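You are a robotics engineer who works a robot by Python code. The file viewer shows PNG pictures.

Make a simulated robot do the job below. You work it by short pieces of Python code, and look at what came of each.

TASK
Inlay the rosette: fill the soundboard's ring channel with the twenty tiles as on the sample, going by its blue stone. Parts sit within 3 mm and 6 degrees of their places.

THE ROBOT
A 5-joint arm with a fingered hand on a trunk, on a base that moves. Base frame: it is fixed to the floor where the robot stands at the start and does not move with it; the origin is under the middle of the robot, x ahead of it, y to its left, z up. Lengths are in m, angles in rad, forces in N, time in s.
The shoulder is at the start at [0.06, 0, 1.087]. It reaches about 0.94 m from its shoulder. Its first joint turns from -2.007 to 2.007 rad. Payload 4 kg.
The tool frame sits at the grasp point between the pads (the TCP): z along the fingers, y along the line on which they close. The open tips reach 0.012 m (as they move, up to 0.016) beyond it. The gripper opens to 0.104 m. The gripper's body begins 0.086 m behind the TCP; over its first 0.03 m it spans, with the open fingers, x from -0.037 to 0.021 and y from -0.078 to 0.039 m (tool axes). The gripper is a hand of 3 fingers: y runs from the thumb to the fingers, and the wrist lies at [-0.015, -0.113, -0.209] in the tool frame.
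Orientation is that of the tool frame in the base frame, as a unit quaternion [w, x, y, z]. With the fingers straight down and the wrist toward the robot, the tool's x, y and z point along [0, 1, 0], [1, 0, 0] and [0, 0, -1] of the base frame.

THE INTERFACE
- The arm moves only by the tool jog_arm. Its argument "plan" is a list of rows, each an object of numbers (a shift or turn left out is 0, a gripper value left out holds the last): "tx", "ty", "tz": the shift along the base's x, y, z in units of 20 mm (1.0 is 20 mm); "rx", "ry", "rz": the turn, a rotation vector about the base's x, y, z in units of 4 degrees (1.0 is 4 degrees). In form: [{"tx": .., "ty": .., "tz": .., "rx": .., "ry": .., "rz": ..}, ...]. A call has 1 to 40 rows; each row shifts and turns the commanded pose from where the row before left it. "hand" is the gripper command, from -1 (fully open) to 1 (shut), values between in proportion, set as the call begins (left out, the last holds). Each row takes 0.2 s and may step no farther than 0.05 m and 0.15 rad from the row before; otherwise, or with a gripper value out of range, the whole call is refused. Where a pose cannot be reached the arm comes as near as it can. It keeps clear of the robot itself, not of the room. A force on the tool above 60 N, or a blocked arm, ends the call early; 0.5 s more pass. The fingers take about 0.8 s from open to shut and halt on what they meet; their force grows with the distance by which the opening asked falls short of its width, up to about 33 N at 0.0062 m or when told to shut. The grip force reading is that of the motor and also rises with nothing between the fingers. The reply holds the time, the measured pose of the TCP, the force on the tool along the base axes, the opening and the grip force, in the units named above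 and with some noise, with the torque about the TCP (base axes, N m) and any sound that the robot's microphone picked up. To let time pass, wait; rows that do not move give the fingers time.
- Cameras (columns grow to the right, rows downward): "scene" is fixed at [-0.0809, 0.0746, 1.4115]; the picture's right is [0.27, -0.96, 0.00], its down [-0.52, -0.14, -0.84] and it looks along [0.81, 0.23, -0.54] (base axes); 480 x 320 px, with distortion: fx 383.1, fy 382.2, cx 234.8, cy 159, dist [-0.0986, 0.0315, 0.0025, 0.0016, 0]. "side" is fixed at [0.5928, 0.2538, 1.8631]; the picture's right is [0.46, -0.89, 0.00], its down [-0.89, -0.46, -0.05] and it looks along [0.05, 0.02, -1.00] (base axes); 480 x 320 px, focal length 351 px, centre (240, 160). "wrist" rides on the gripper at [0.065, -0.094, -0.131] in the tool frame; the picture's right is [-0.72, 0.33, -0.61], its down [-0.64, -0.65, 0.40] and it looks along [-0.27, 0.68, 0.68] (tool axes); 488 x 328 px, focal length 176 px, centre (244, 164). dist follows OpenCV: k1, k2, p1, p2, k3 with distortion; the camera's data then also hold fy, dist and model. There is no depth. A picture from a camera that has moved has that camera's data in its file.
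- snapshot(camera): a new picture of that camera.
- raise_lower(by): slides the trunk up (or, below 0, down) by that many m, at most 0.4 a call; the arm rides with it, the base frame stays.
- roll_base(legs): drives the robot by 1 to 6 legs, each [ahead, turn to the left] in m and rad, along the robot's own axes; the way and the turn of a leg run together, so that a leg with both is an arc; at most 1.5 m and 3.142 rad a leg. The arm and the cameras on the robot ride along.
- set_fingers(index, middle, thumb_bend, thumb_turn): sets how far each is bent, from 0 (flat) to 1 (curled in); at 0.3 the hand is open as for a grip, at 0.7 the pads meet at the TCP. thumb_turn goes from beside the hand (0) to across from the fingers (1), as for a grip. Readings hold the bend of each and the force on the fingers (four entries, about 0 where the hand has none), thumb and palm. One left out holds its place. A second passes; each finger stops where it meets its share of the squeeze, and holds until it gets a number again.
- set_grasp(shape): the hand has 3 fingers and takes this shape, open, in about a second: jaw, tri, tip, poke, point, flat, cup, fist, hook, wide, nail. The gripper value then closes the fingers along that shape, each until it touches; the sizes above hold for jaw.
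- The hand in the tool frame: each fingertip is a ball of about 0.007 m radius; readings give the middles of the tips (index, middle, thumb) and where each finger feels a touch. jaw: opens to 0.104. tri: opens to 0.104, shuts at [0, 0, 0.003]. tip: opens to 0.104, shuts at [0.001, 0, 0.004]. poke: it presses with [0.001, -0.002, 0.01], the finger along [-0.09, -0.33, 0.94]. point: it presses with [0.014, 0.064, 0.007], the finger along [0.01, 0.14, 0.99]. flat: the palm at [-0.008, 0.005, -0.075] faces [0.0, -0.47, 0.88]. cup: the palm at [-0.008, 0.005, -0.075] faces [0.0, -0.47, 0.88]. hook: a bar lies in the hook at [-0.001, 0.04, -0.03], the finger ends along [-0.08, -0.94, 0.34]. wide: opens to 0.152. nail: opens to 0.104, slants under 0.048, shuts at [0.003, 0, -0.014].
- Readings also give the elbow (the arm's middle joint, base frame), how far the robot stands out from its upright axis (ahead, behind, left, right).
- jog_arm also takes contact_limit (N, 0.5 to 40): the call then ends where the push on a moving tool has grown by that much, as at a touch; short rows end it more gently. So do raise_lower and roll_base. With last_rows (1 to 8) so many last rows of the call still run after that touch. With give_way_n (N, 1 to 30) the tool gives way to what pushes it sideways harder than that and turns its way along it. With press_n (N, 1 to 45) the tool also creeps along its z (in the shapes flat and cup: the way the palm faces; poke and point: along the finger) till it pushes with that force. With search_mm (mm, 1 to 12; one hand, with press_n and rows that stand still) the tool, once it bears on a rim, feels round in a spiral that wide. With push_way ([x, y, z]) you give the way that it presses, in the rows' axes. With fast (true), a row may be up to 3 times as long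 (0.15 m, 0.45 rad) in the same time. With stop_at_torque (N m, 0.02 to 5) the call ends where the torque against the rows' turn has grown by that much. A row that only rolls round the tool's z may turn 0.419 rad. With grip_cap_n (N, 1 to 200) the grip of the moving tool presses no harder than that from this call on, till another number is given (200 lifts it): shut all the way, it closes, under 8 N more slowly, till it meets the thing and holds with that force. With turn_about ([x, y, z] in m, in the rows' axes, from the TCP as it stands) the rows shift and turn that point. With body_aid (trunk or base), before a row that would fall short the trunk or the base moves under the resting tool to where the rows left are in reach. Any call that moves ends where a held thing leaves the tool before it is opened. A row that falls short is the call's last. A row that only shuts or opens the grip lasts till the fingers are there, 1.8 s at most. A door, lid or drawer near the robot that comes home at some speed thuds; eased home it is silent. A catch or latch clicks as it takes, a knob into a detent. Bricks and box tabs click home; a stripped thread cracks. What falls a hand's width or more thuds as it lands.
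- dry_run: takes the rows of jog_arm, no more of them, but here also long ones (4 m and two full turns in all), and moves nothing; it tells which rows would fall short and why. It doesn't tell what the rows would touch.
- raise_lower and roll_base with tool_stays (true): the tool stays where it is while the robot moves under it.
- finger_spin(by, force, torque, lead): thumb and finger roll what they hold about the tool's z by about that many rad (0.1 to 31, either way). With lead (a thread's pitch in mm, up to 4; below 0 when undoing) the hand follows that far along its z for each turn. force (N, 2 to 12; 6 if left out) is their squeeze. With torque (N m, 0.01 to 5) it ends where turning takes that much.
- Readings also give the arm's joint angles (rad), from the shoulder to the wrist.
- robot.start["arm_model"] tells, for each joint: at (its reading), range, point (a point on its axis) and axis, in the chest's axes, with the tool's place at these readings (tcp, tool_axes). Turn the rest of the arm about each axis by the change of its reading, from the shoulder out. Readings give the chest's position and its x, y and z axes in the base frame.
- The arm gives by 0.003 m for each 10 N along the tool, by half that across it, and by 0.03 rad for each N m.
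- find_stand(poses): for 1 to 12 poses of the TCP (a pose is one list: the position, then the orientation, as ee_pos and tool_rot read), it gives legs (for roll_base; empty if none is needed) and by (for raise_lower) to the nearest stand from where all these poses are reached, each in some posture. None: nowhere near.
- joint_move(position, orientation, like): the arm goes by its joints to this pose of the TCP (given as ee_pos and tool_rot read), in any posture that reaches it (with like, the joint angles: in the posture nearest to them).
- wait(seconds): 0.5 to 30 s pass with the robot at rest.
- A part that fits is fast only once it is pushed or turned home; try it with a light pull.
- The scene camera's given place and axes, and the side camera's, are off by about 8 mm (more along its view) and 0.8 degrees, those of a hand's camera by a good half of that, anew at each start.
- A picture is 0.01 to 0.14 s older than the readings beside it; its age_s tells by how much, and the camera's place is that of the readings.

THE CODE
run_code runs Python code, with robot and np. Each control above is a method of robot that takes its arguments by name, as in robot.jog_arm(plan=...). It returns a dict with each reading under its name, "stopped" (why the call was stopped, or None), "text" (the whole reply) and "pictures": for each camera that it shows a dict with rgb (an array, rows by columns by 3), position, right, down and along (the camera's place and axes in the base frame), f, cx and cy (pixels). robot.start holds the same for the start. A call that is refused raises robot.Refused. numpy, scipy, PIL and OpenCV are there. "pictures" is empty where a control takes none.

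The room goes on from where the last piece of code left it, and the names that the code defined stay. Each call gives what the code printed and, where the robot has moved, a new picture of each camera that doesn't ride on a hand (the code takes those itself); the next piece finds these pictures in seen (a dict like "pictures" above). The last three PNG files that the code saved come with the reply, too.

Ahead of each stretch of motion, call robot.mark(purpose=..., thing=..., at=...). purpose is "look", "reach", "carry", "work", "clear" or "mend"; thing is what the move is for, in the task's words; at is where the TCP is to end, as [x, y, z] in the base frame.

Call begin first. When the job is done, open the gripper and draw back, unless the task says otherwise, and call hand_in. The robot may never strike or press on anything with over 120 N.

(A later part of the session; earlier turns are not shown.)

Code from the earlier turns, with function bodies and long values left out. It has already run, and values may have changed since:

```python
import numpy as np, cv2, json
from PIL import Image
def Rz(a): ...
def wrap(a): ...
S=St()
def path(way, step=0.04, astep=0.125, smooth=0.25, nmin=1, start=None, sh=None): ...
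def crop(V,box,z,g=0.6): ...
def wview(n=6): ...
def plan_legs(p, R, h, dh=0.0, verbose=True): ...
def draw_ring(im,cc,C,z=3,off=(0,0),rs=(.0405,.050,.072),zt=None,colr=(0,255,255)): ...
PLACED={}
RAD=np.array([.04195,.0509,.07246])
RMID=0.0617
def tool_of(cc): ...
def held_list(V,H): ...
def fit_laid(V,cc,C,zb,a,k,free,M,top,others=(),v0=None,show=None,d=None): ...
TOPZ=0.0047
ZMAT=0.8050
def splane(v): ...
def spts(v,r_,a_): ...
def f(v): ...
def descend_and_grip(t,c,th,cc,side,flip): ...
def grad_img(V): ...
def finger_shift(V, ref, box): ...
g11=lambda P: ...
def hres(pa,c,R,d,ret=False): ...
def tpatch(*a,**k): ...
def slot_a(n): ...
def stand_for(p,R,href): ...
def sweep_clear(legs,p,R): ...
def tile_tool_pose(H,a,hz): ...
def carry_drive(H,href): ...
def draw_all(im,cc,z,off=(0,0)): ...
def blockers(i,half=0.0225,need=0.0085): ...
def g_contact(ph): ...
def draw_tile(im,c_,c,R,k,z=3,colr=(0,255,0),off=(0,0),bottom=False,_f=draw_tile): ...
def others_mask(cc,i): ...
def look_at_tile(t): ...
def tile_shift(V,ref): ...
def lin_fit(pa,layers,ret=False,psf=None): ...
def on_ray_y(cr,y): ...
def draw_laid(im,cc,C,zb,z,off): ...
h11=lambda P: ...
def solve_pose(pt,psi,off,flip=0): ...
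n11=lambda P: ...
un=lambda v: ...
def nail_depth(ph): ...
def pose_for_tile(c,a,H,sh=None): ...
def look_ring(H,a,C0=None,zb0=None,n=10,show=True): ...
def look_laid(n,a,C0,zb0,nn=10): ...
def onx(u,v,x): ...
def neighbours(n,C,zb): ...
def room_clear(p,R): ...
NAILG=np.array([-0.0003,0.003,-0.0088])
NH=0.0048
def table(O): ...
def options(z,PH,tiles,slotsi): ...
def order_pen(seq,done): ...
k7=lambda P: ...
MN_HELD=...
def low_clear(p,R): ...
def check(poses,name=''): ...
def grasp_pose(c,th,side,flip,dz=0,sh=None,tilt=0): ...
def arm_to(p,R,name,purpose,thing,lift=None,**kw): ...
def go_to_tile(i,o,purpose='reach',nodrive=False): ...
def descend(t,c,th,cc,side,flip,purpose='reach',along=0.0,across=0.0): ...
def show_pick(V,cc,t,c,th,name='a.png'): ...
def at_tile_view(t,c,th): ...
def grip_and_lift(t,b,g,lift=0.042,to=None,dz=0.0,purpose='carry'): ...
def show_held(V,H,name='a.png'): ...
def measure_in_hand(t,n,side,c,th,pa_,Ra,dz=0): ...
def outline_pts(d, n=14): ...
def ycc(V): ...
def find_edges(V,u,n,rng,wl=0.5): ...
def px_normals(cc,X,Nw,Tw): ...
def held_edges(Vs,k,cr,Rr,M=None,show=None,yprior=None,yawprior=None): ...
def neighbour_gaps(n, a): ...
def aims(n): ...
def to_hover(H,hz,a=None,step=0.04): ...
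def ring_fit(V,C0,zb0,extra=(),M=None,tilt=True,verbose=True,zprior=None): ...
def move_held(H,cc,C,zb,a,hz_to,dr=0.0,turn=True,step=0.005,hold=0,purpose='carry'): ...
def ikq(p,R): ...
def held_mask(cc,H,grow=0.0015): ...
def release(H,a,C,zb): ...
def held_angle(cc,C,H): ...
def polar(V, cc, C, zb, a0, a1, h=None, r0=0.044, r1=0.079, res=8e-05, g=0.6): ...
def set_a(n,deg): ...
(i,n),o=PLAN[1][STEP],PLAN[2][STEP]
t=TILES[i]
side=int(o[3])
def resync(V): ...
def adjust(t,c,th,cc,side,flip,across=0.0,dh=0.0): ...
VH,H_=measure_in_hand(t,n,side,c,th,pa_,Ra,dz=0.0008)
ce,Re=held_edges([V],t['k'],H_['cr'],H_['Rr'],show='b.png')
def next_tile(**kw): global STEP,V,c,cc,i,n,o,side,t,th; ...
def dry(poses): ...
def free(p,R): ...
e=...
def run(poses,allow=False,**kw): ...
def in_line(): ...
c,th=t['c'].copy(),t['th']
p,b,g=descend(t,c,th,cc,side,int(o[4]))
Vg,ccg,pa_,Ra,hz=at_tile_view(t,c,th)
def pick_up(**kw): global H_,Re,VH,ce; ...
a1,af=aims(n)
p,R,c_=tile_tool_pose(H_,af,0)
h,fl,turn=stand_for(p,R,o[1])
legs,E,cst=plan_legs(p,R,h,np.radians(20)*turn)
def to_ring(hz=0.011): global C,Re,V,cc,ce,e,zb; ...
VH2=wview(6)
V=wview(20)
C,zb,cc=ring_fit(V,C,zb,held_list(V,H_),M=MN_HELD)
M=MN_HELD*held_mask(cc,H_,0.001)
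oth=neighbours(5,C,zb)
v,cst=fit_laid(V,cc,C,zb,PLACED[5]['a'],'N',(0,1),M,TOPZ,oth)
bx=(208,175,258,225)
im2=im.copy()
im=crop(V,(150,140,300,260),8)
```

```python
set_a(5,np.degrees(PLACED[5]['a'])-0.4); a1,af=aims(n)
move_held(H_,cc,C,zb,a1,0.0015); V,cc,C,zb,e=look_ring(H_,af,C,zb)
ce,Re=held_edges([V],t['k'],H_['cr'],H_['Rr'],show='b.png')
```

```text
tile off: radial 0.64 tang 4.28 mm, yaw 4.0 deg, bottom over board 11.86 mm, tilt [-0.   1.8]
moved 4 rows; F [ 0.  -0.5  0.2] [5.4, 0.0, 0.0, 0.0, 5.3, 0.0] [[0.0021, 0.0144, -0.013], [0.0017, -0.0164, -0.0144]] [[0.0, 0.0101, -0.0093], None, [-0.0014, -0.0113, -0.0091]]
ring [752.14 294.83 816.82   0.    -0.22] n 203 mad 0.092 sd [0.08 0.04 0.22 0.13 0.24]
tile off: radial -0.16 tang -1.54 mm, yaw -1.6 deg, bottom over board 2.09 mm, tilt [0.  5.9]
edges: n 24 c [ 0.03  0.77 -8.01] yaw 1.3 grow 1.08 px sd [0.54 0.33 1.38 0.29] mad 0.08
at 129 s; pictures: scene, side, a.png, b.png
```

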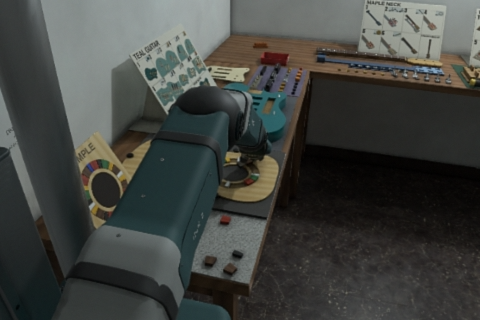

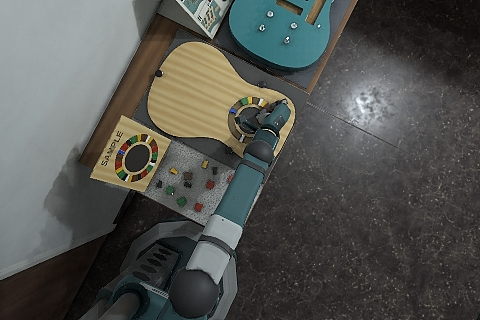

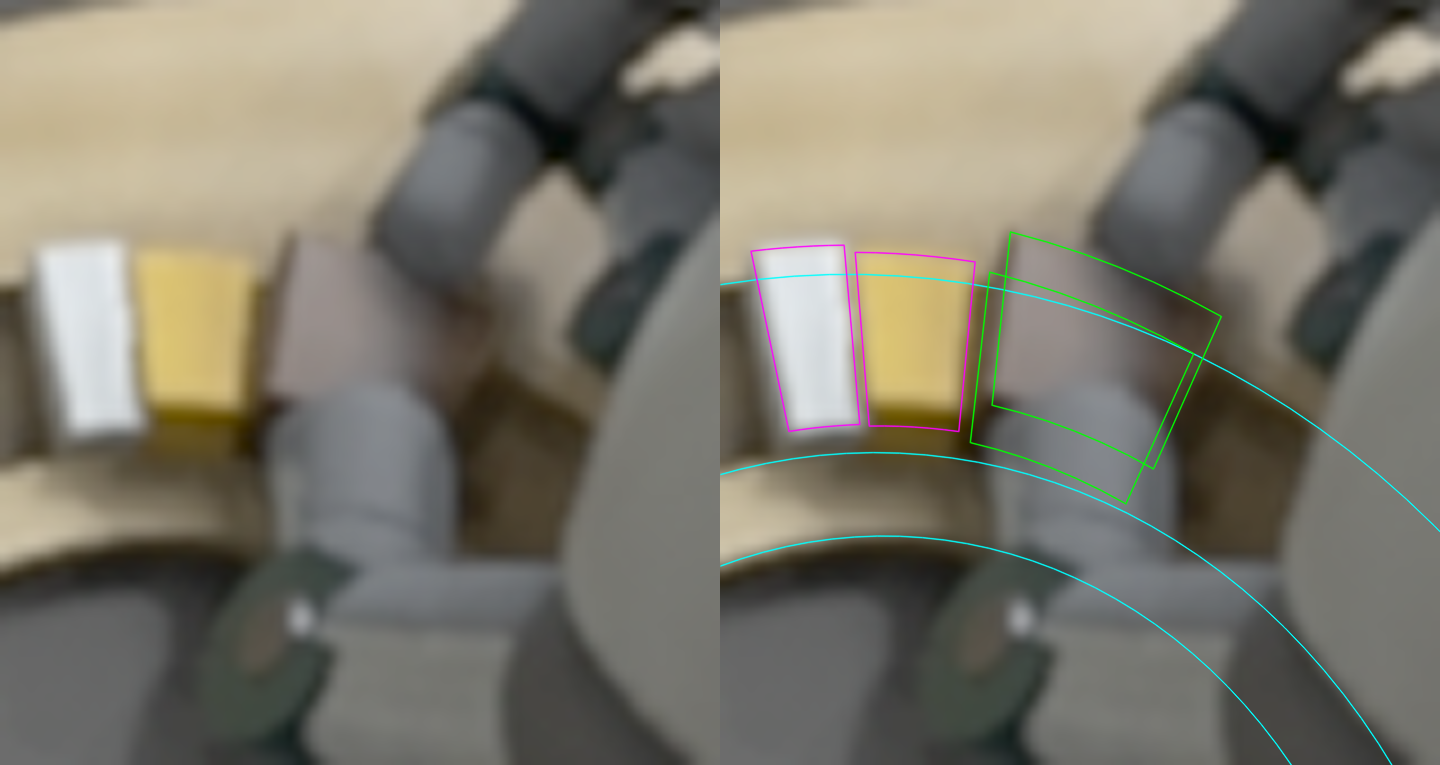

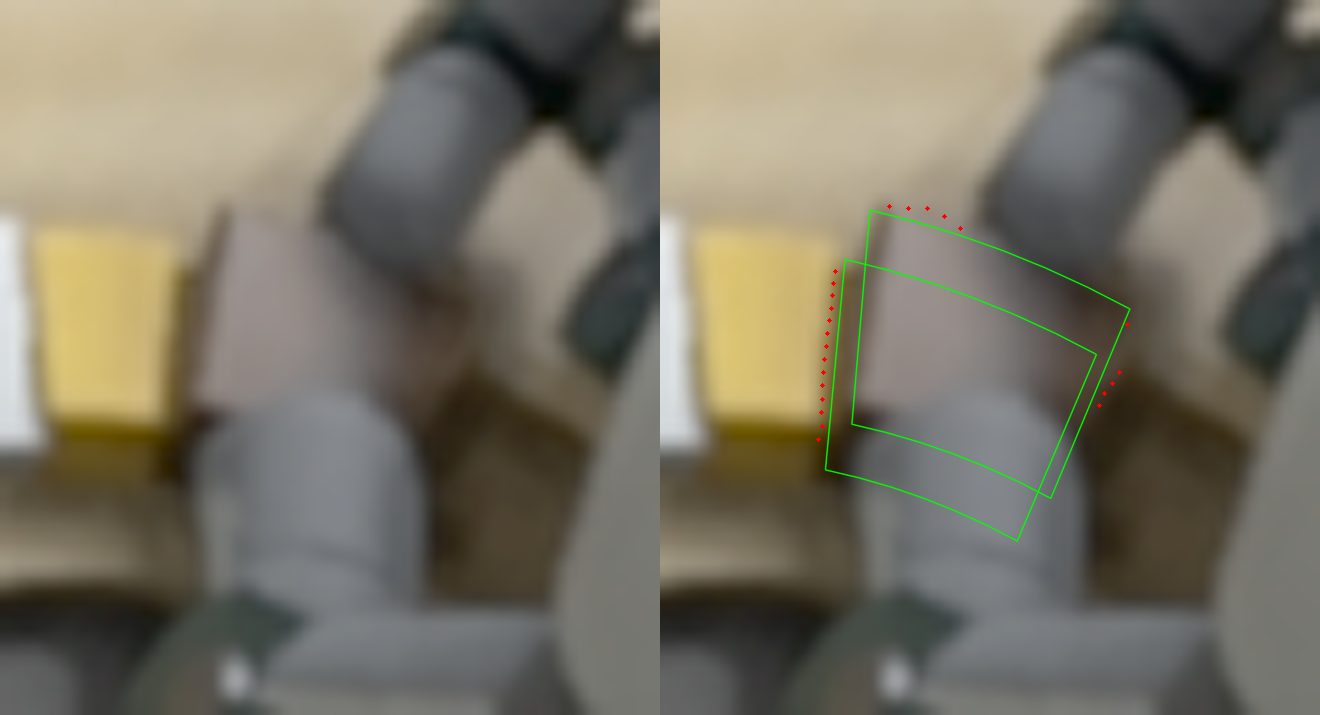

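```python
H_['cr']=np.array([-0.25,1.95,-8.13])/1e3; H_['Rr']=H_['Rr']@Rz(np.radians(-1.75))
move_held(H_,cc,C,zb,af,-0.0018); V,cc,C,zb,e=look_ring(H_,af,C,zb)
```

```text
tile off: radial 0.37 tang -1.21 mm, yaw -3.3 deg, bottom over board 2.12 mm, tilt [-0.2  5.9]
moved 3 rows; F [ 0.6  0.5 -0.3] [5.6, 0.1, 0.0, 0.0, 5.5, 0.1] [[0.0021, 0.0144, -0.013], [0.0017, -0.0164, -0.0144]] [[-0.0001, 0.0098, -0.0087], None, [-0.0014, -0.0109, -0.0077]]
ring [752.73 294.83 817.82  -0.01  -0.42] n 212 mad 0.103 sd [0.05 0.03 0.18 0.12 0.2 ]
tile off: radial -0.05 tang -0.38 mm, yaw 0.2 deg, bottom over board -2.33 mm, tilt [0.3 2.5]
at 130 s; pictures: scene, side, a.png
```

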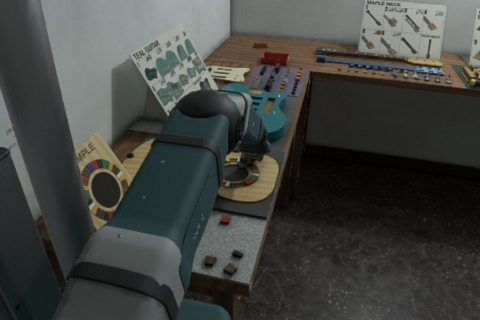

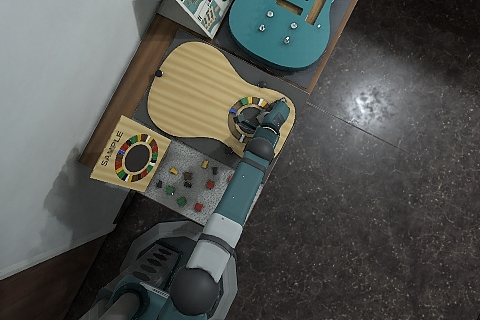

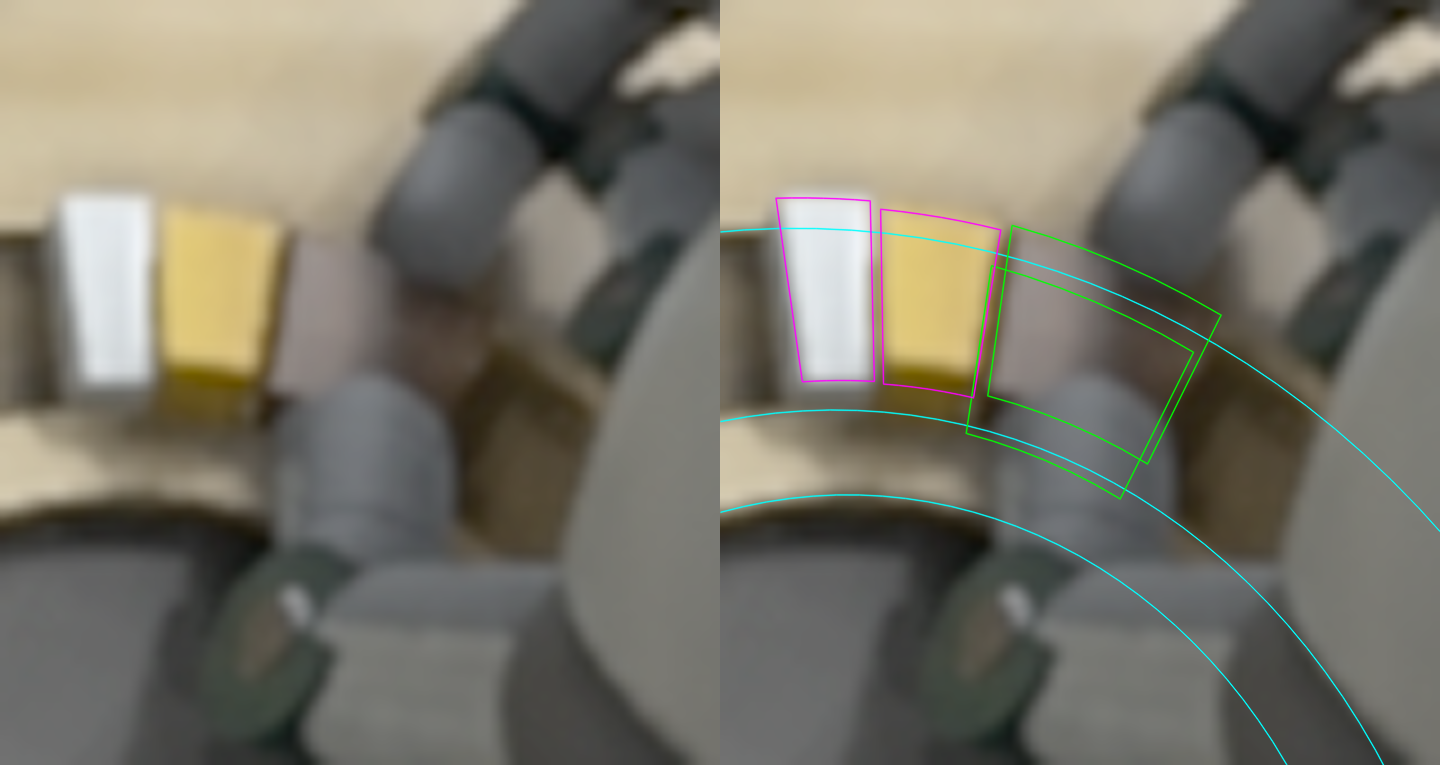

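```python
V,cc,C,zb=release(H_,held_angle(cc,C,H_),C,zb); print(np.degrees(PLACED[6]['a']))
im,raw,A,Rr=polar(V,cc,C,zb,35,-48); Image.fromarray(im).save('b.png')
```

```text
opened [ 0.1 -0.3 -0.3] [0.0, 0.0, 0.0, 0.0, 0.0, 0.0]
ring [752.71 294.78 817.84   0.04  -0.44] n 210 mad 0.104 sd [0.05 0.03 0.18 0.13 0.19]
-25.534339137724686
at 132 s; pictures: scene, side, a.png, b.png
```

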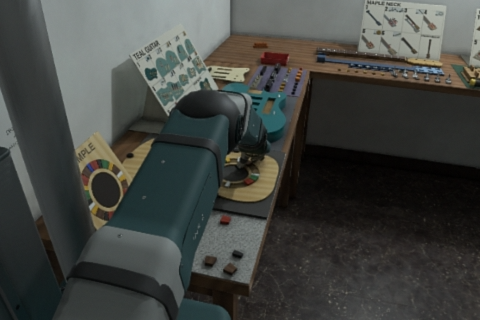

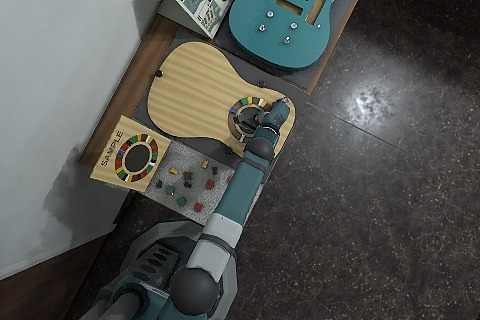

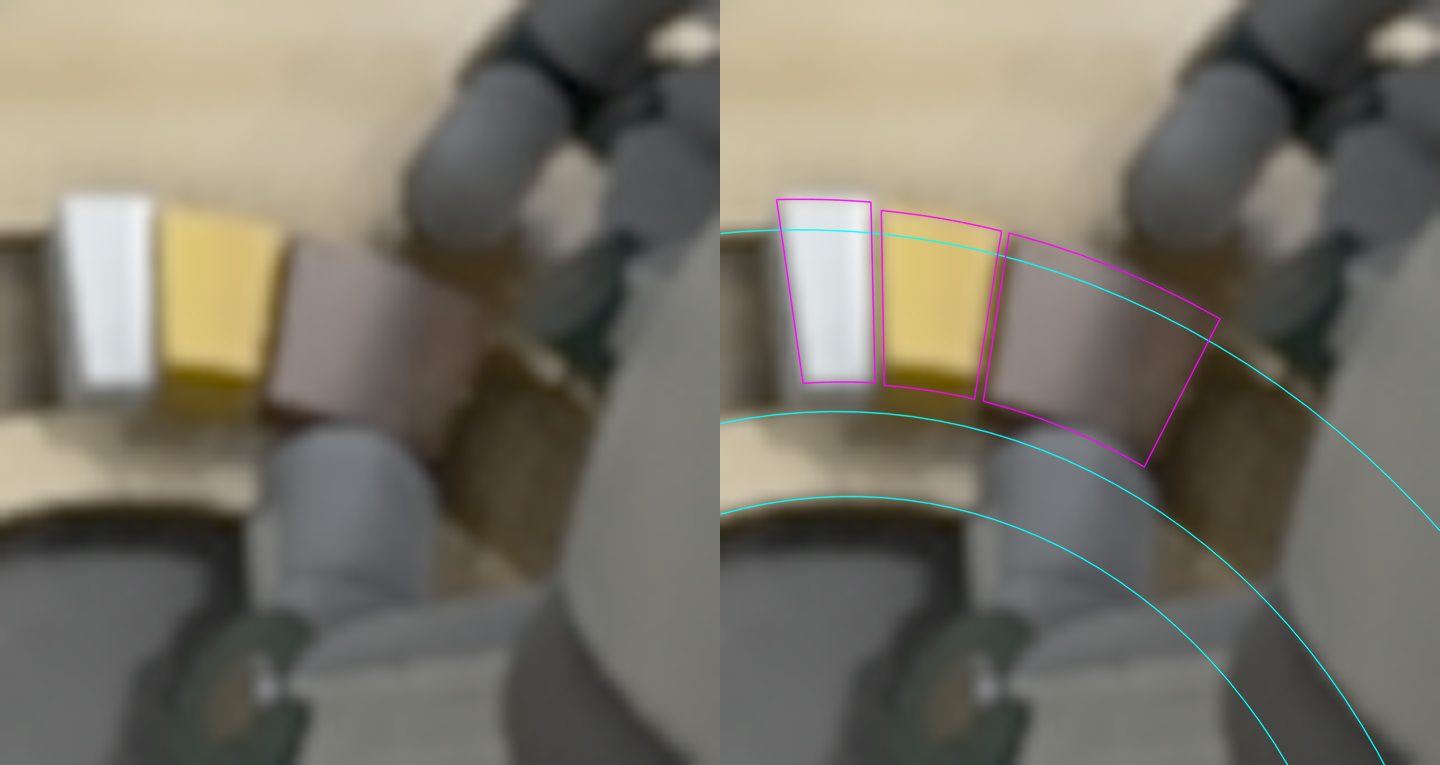

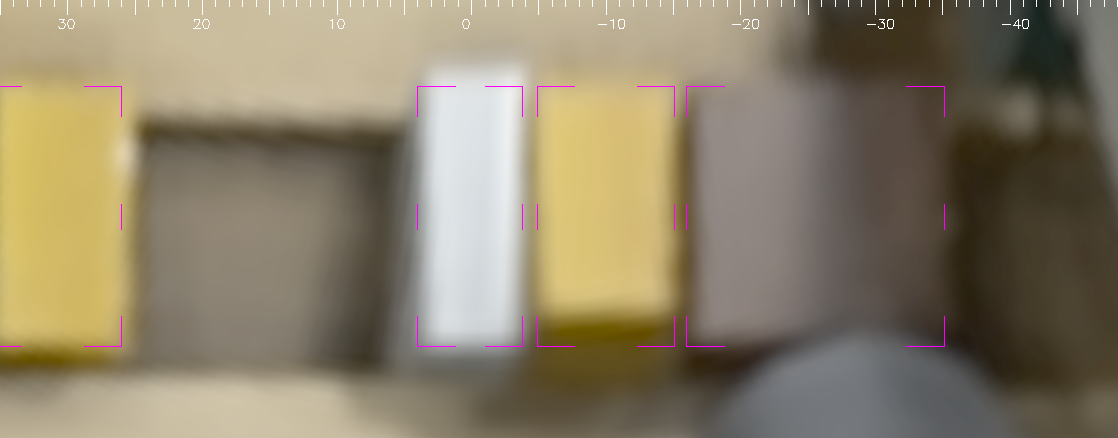

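```python
def ring_pose(cc,C,zb,a,dr,hn,side=0,flip=0,tilt=0):
    # commanded pose that brings the nails' middle to this place of the ring, hn over the board
    pa_,Ra=tool_of(cc); off=S.cp-pa_
    psi=np.arctan2(S.cR[1,1],S.cR[0,1])+wrap(a+side*np.pi-np.arctan2(Ra[1,1],Ra[0,1]))
    cpt=np.r_[C+(RMID+dr)*np.array([np.cos(a),np.sin(a)]),0]+off
    p,R,b,g,ph=grasp_pose(cpt,psi,0,flip,dz=zb+hn+off[2]-ZMAT-NH,tilt=tilt); return p,b,g
a5=PLACED[5]['a']
way=[ring_pose(cc,C,zb,a5-0.13,0.001,0.0042),ring_pose(cc,C,zb,a5,0.003,0.0042),ring_pose(cc,C,zb,a5,0.0083,0.004)]
poses=path(way,step=0.005,astep=0.08); check(poses,'nudge')
robot.mark(purpose='mend',thing='yellow tile',at=poses[-1][0].tolist())
r=run(poses); print(S.F,r['finger forces'],r.get('touch'))
V,cc,C,zb=look_laid(5,a5,C,zb); pa_,Ra=tool_of(cc); q=pa_+Ra@NAILG; print('pinch radius %.1f angle %.1f height %.1f'%(np.linalg.norm(q[:2]-C)*1e3,np.degrees(np.arctan2(*(q[:2]-C)[::-1])),(q[2]-zb)*1e3))
im,raw,A,Rr=polar(V,cc,C,zb,35,-48); Image.fromarray(im).save('b.png')
```

```text
nudge rows 8 room 0.048 low 0.023 joint margin 0.21
[-0.6  0.8  0.3] [0.0, 0.0, 0.0, 0.0, 0.0, 0.1] None
ring [754.38 294.92 818.3    0.03   0.05] n 239 mad 0.12 sd [0.05 0.03 0.15 0.1  0.13]
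pinch radius 69.3 angle -11.0 height 3.2
at 134 s; pictures: scene, side, a.png, b.png
```

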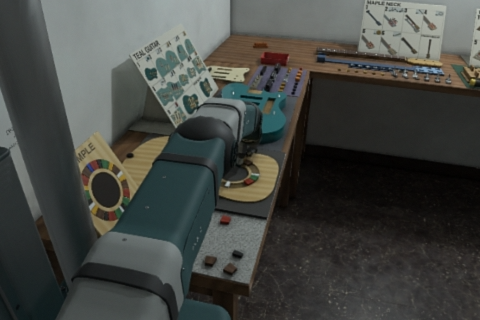

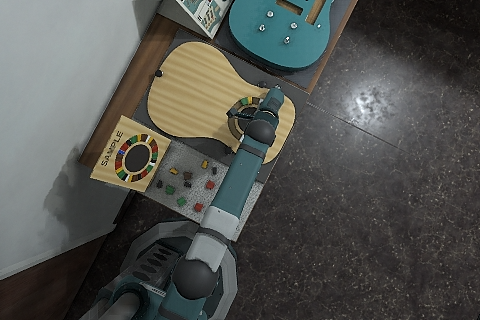

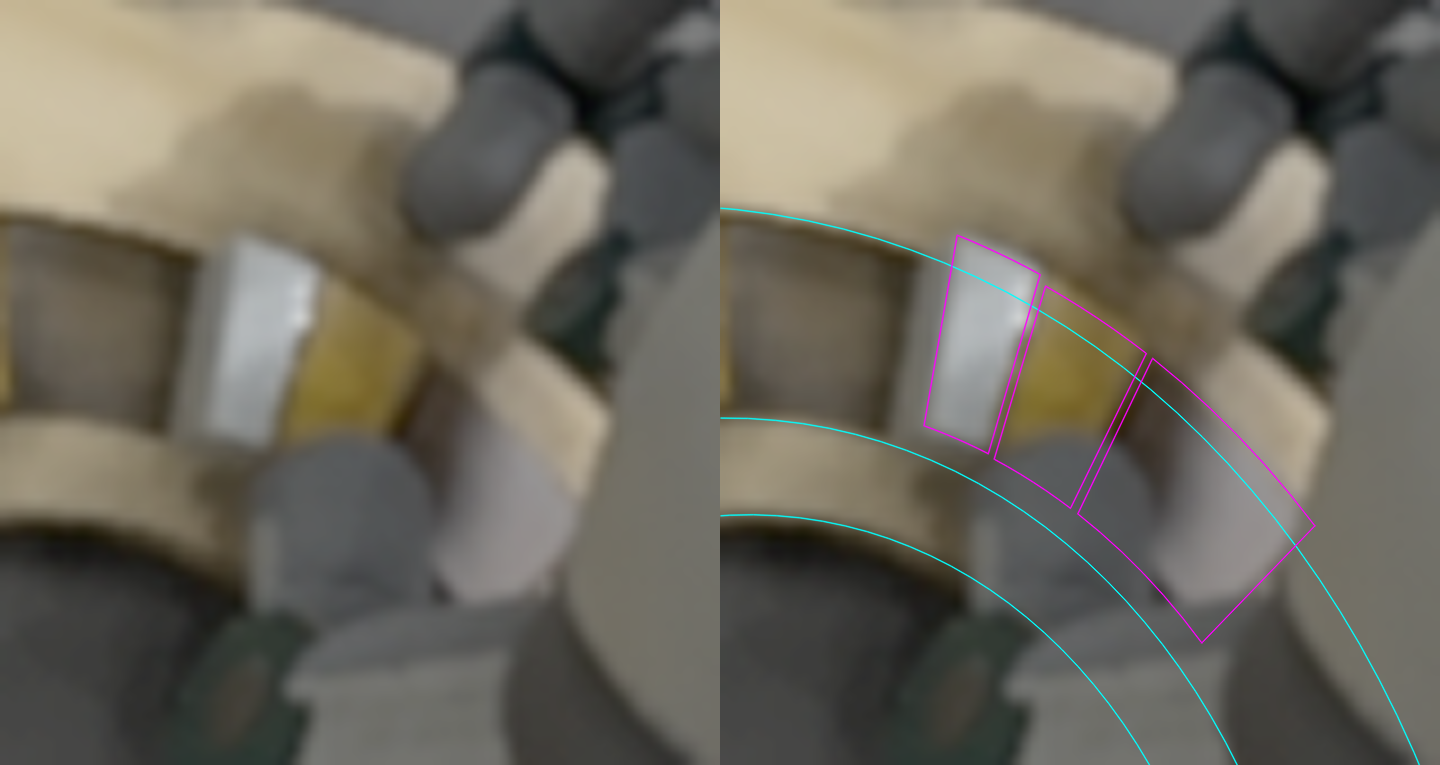

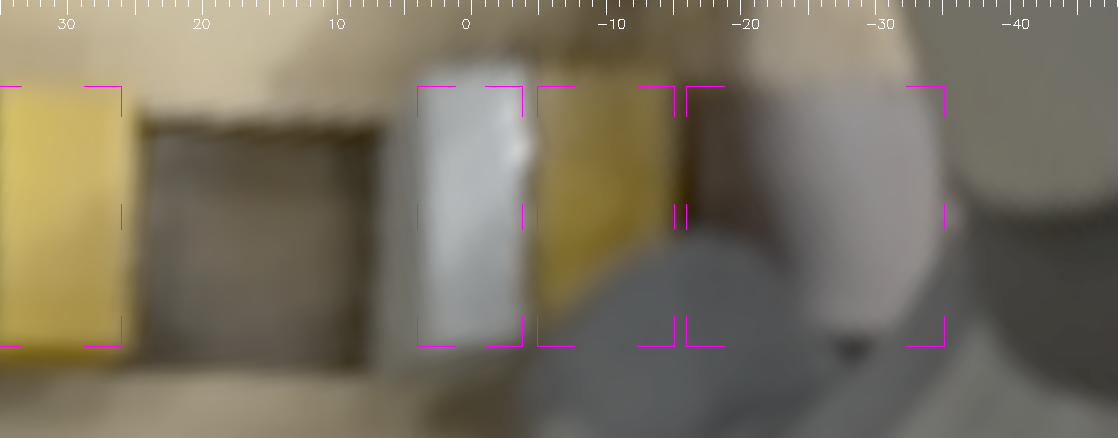

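```python
way=[ring_pose(cc,C,zb,a5,0.0092,0.0036)]
poses=path(way,step=0.005); robot.mark(purpose='mend',thing='yellow tile',at=poses[-1][0].tolist())
r=run(poses); print(S.F,r['finger forces'],r.get('touch'),r['fingertips'][2])
V0=V; V,cc,C,zb=look_laid(5,a5,C,zb); pa_,Ra=tool_of(cc); q=pa_+Ra@NAILG; print('pinch radius %.1f angle %.1f height %.1f'%(np.linalg.norm(q[:2]-C)*1e3,np.degrees(np.arctan2(*(q[:2]-C)[::-1])),(q[2]-zb)*1e3))
im2,raw,A,Rr=polar(V,cc,C,zb,35,-48); Image.fromarray(np.vstack([im,im2])).save('b.png')
```

```text
[-2.4 -0.5 -0.3] [0.0, 0.1, 0.0, 0.0, 2.4, 0.0] [None, None, [-0.0012, -0.0168, -0.0072]] [0.0028, -0.0229, -0.0139]
ring [753.95 294.5  818.31   0.06  -0.09] n 239 mad 0.125 sd [0.05 0.02 0.18 0.11 0.16]
pinch radius 69.9 angle -10.7 height 2.8
at 134 s; pictures: scene, side, a.png, b.png
```

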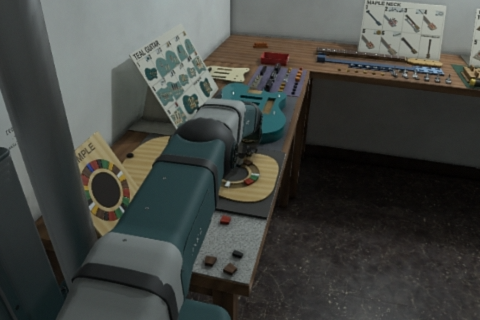

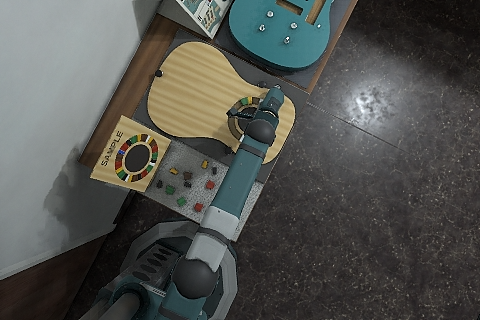

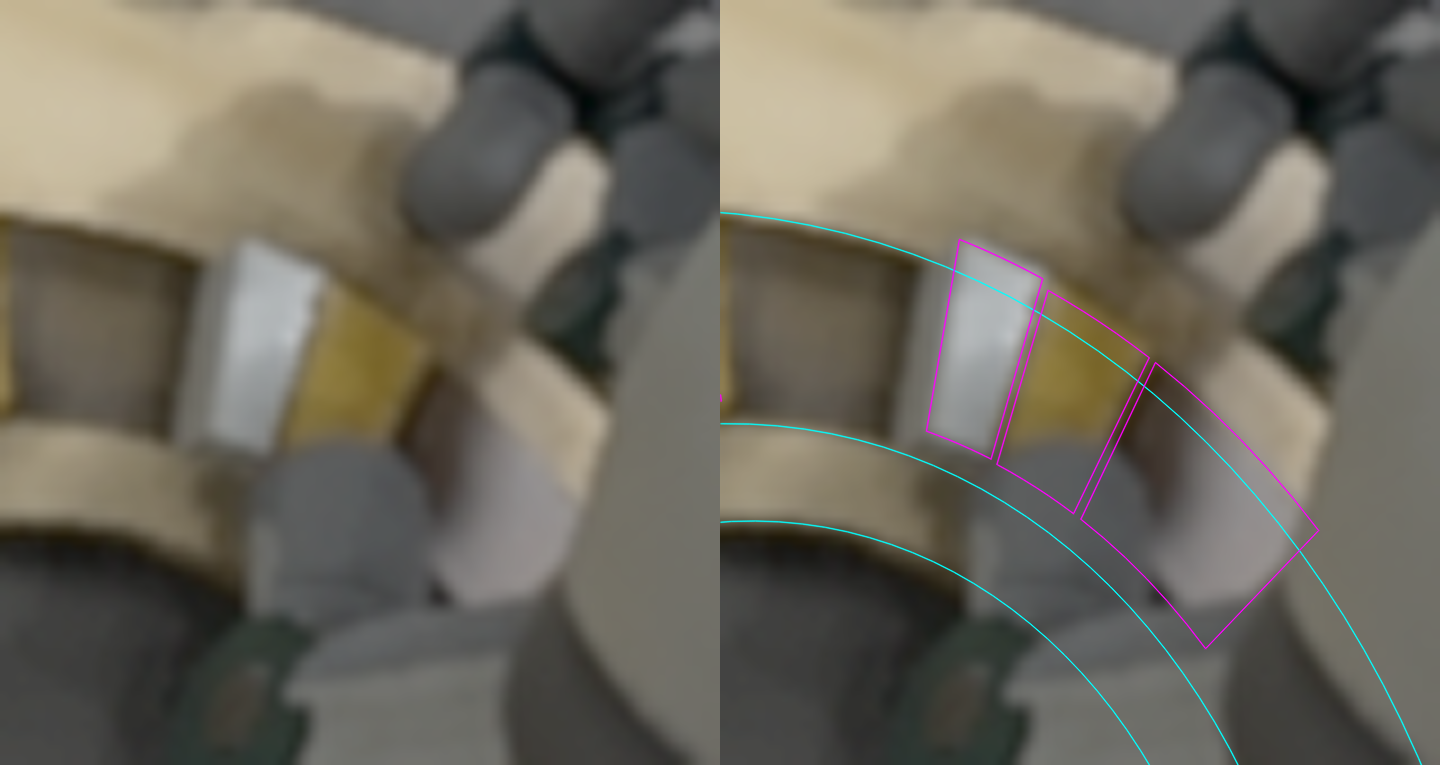

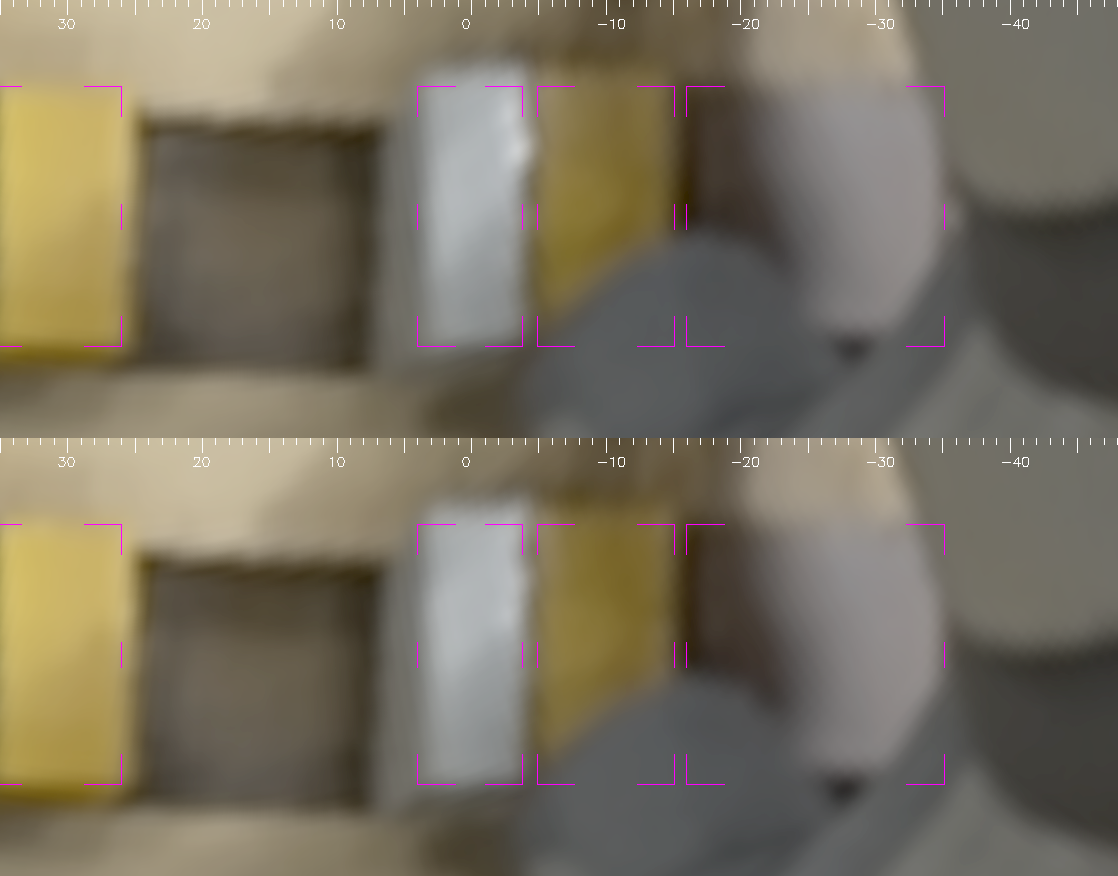

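```python
way=[ring_pose(cc,C,zb,a5,0.0045,0.0036),ring_pose(cc,C,zb,a5,-0.001,0.009)]
poses=path(way,step=0.006); robot.mark(purpose='clear',thing='yellow tile',at=poses[-1][0].tolist())
r=run(poses); print(S.F,r['finger forces'],r.get('touch'),r['fingertips'][2])
V,cc,C,zb=look_laid(5,a5,C,zb)
im2,raw,A,Rr=polar(V,cc,C,zb,35,-48); Image.fromarray(np.vstack([im,im2])).save('b.png'); print(RAD)
```

```text
[ 0.7 -0.3  0. ] [0.0, 0.0, 0.0, 0.1, 0.1, 0.0] None [0.0024, -0.0219, -0.0153]
ring [754.54 294.6  819.1   -0.01  -0.04] n 258 mad 0.133 sd [0.05 0.03 0.13 0.11 0.13]
[0.042  0.0509 0.0725]
at 135 s; pictures: scene, side, a.png, b.png
```

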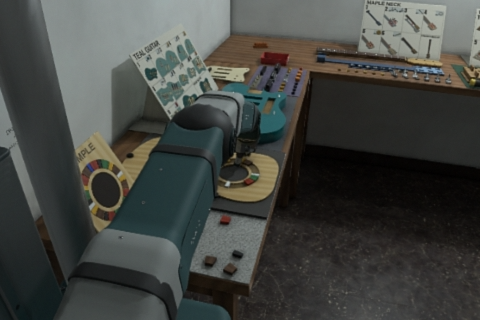

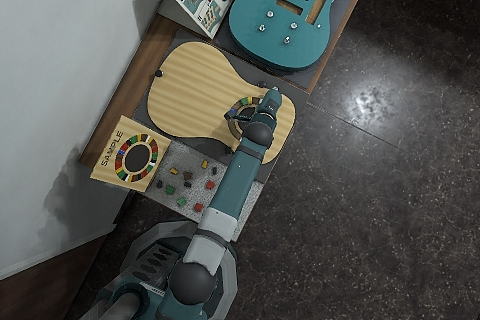

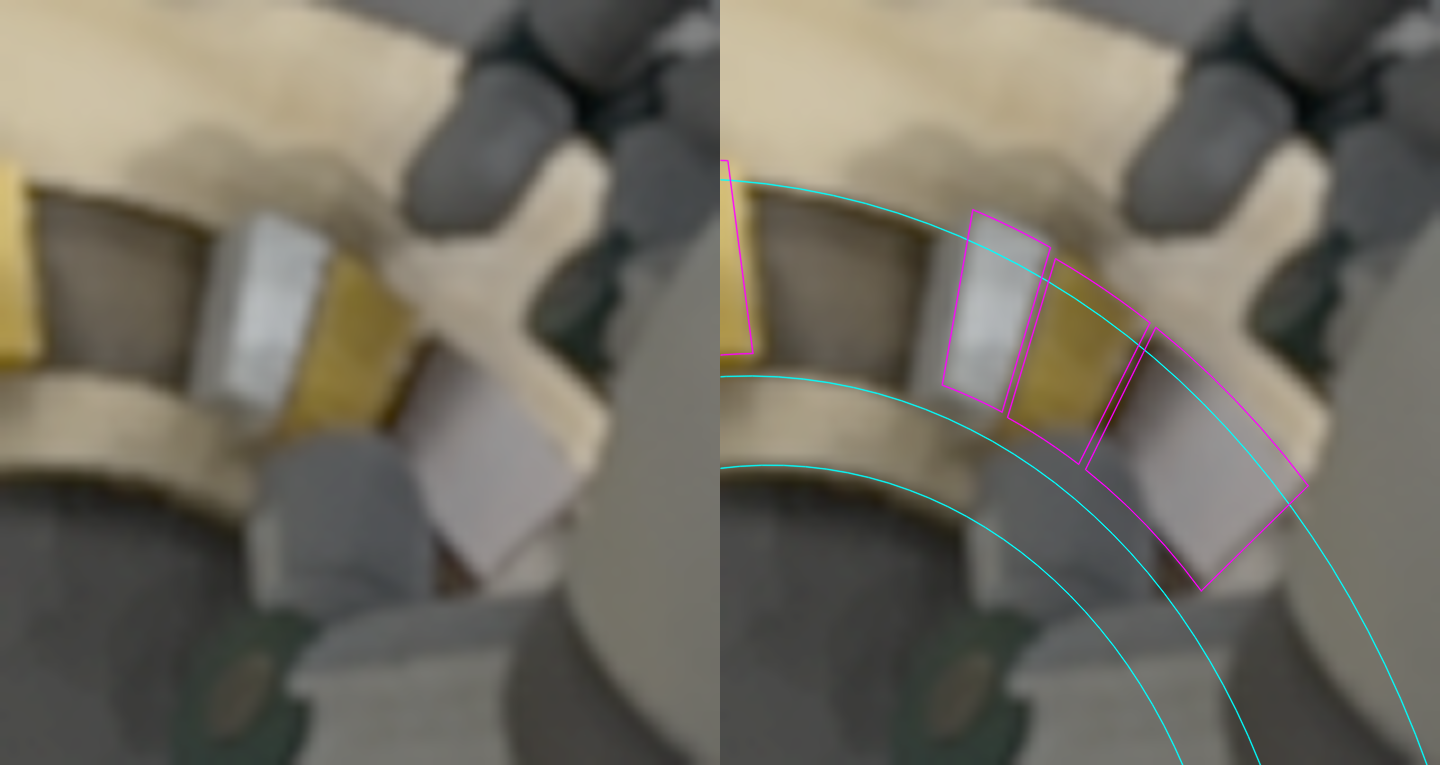

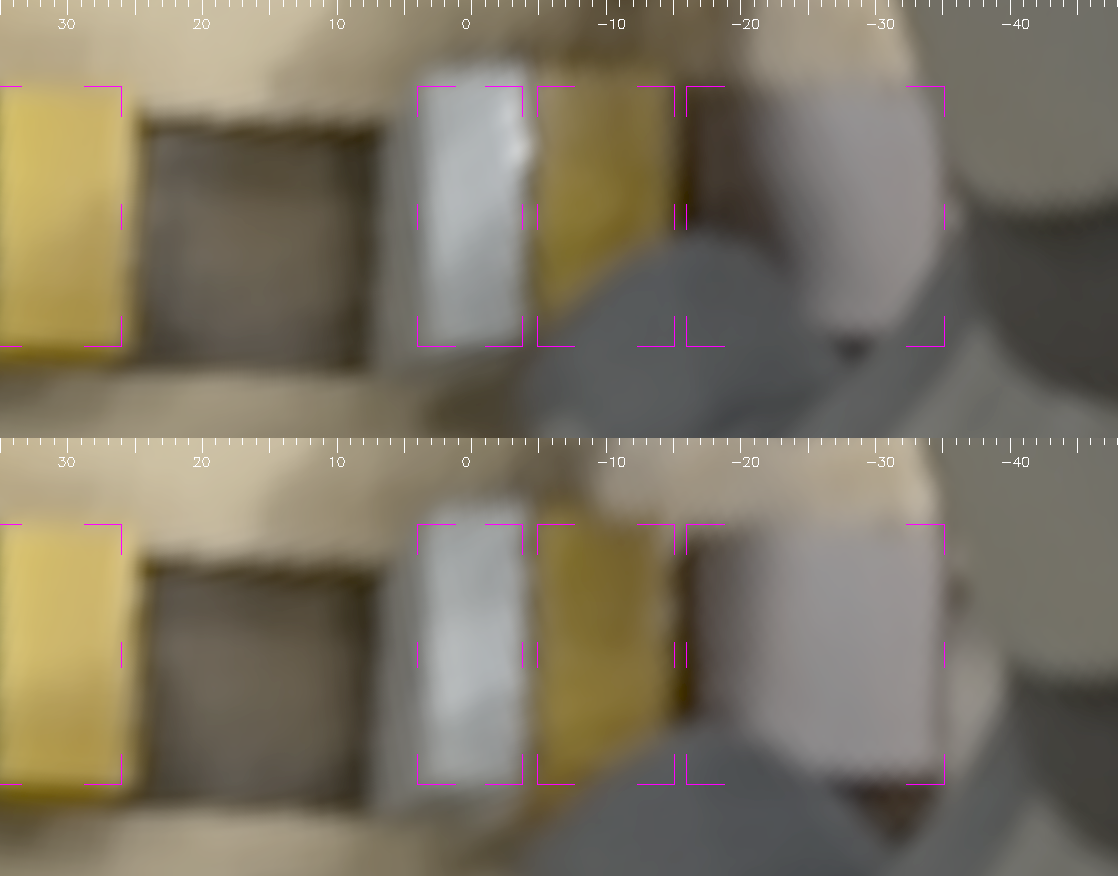

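```python
set_a(5,-9.9); set_a(6,-25.6); set_a(3,30.7); set_a(2,45.4)
next_tile()
```

```text
tile 12 B slot 4 [-87. -73.   0.] [0. 0. 0. 0. 0.] h now -86.4
lean 0.2, no drive
reach rows 11 room 0.061 low 0.047 joint margin 0.12
mat: shift [0.1  1.57 1.06] turn [ 0.01 -0.12 -0.12] ncc 0.86 n 20699
tile moved [ 1.  -0.7  0. ] -0.7 arm off [ 0.2  4.  -0.7]
h -86.4
at 138 s; pictures: scene, side, a.png
```

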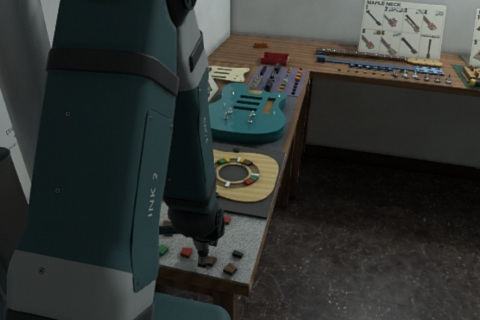

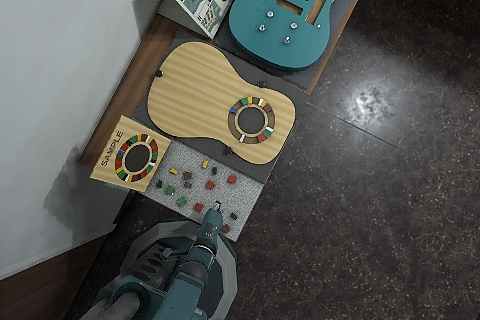

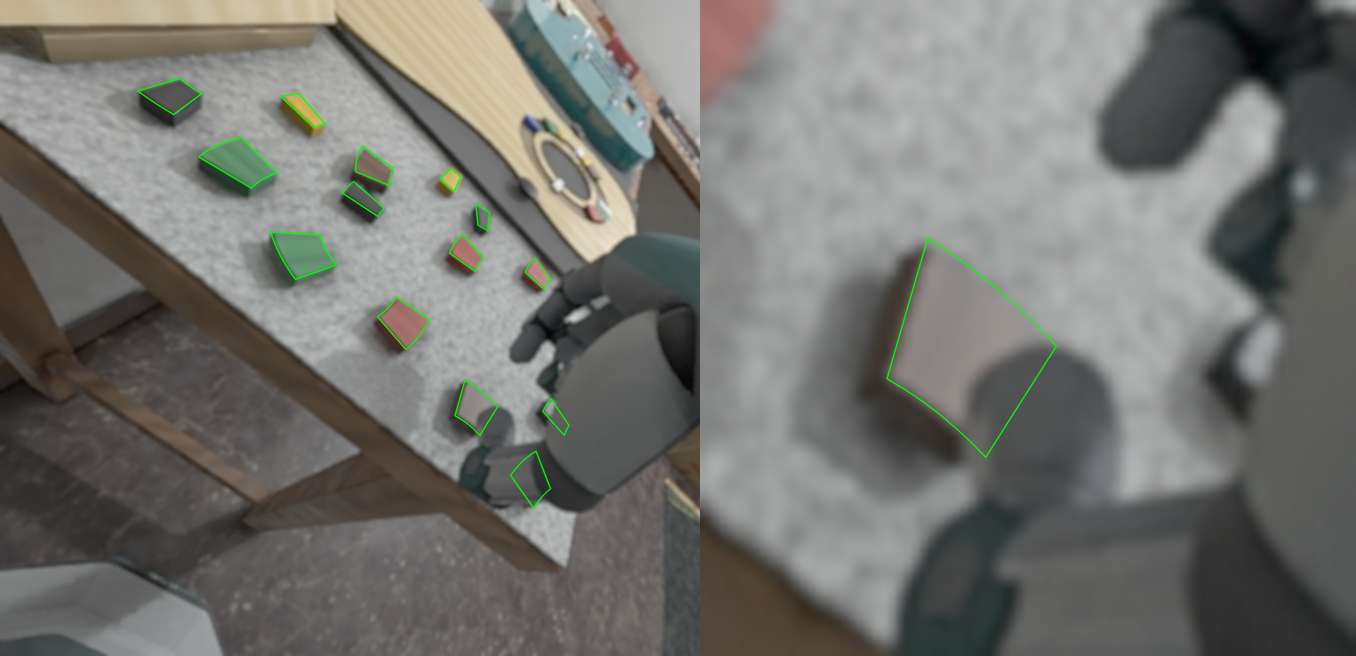

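```python
def go_down(**kw):
    global p,b,g,Vg,ccg,pa_,Ra,hz
    resync(V); p,b,g=descend(t,c,th,cc,side,int(o[4]),**kw); Vg,ccg,pa_,Ra,hz=at_tile_view(t,c,th)
c=t['c']*.7+c*.3; th=t['th']
go_down()
```

```text
down rows 4 room 0.176 low 0.016 joint margin 0.13
at tile: lean 0.1 F [-0.4 -0.4 -0.4] [0.0, 0.0, 0.1, 0.1, 0.0, 0.1] None
mat: shift [ 1.06  1.42 -0.54] turn [-0.05 -0.08 -0.03] ncc 0.83 n 20106
tile from pinch: along 0.1 across 0.1 mm, yaw 0.4; nails over mat 6.26 mm
at 139 s; pictures: scene, side, a.png
```

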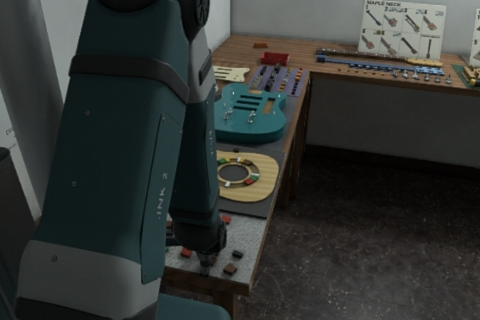

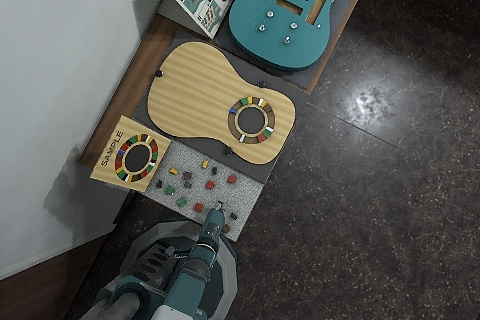

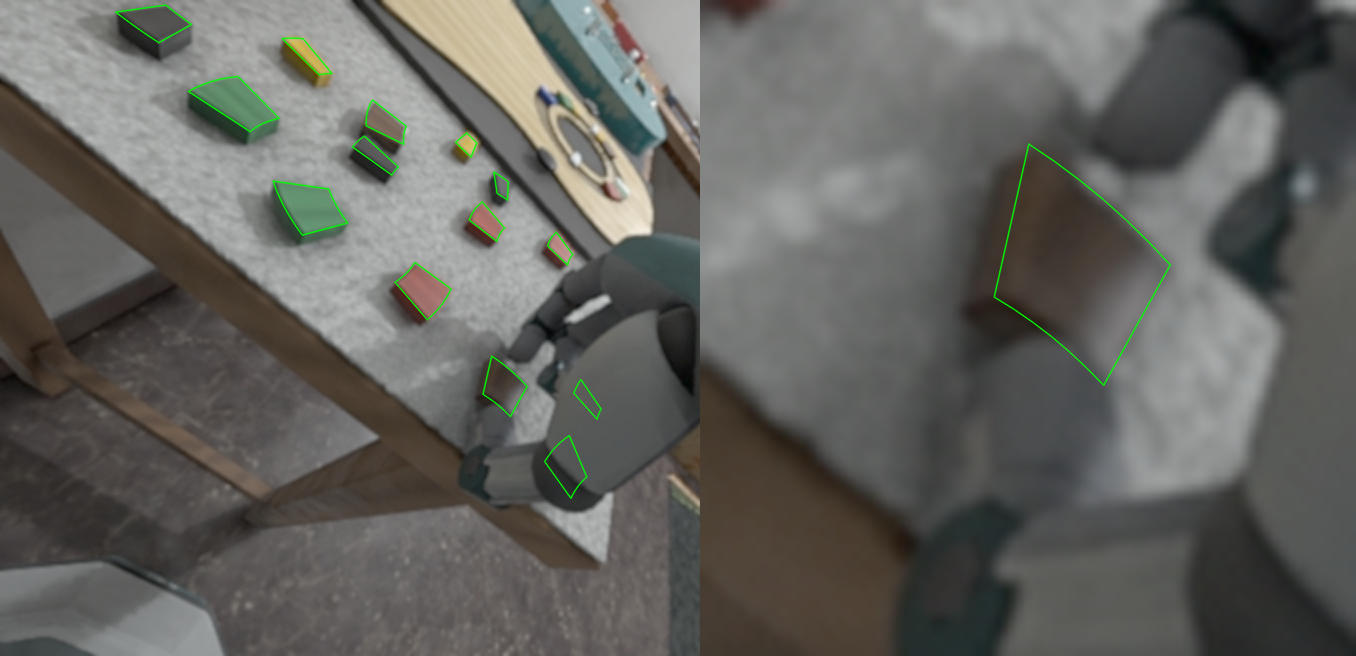

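```python
def pick_up(**kw):
    global VH,H_,ce,Re
    dz=float(np.clip(NH-0.0001-hz,-0.002,0.0012)); dz=dz if abs(dz)>0.00035 else 0.0
    grip_and_lift(t,b,g,dz=dz,**kw)
    VH,H_=measure_in_hand(t,n,side,c,th,pa_,Ra,dz=dz*.85)
    ce,Re=held_edges([VH],t['k'],H_['cr'],H_['Rr'],show='a.png')
pick_up()
```

```text
gripped: spacing 33.5 [1.0, 0.0, 0.0, 0.1, 0.9, 0.0] [[0.0029, 0.015, -0.0147], [0.0021, -0.0185, -0.0142]] [[0.0022, 0.0082, -0.0107], None, [0.0001, -0.012, -0.0097]] [0.4 0.  0.6]
lift rows 5 room 0.179 low 0.021 joint margin 0.12
lifted: spacing 32.3 [4.3, 0.0, 0.0, 0.0, 4.3, 0.0] [[0.0028, 0.0152, -0.0131], [0.0029, -0.0171, -0.0149]] [[-0.0013, 0.0103, -0.0084], None, [-0.0009, -0.0114, -0.0088]]
in hand: before [-0.2  3.1 -7.9] fit [ 0.01  1.64 -7.87] yaw change -1.2 sd [0.12 0.06 0.1 ] yaw to pinch -0.8
edges: n 29 c [ 0.19  1.61 -7.87] yaw -0.3 grow -0.18 px sd [0.28 0.13 1.11 0.1 ] mad 0.09
at 142 s; pictures: scene, side, b.png, a.png
```

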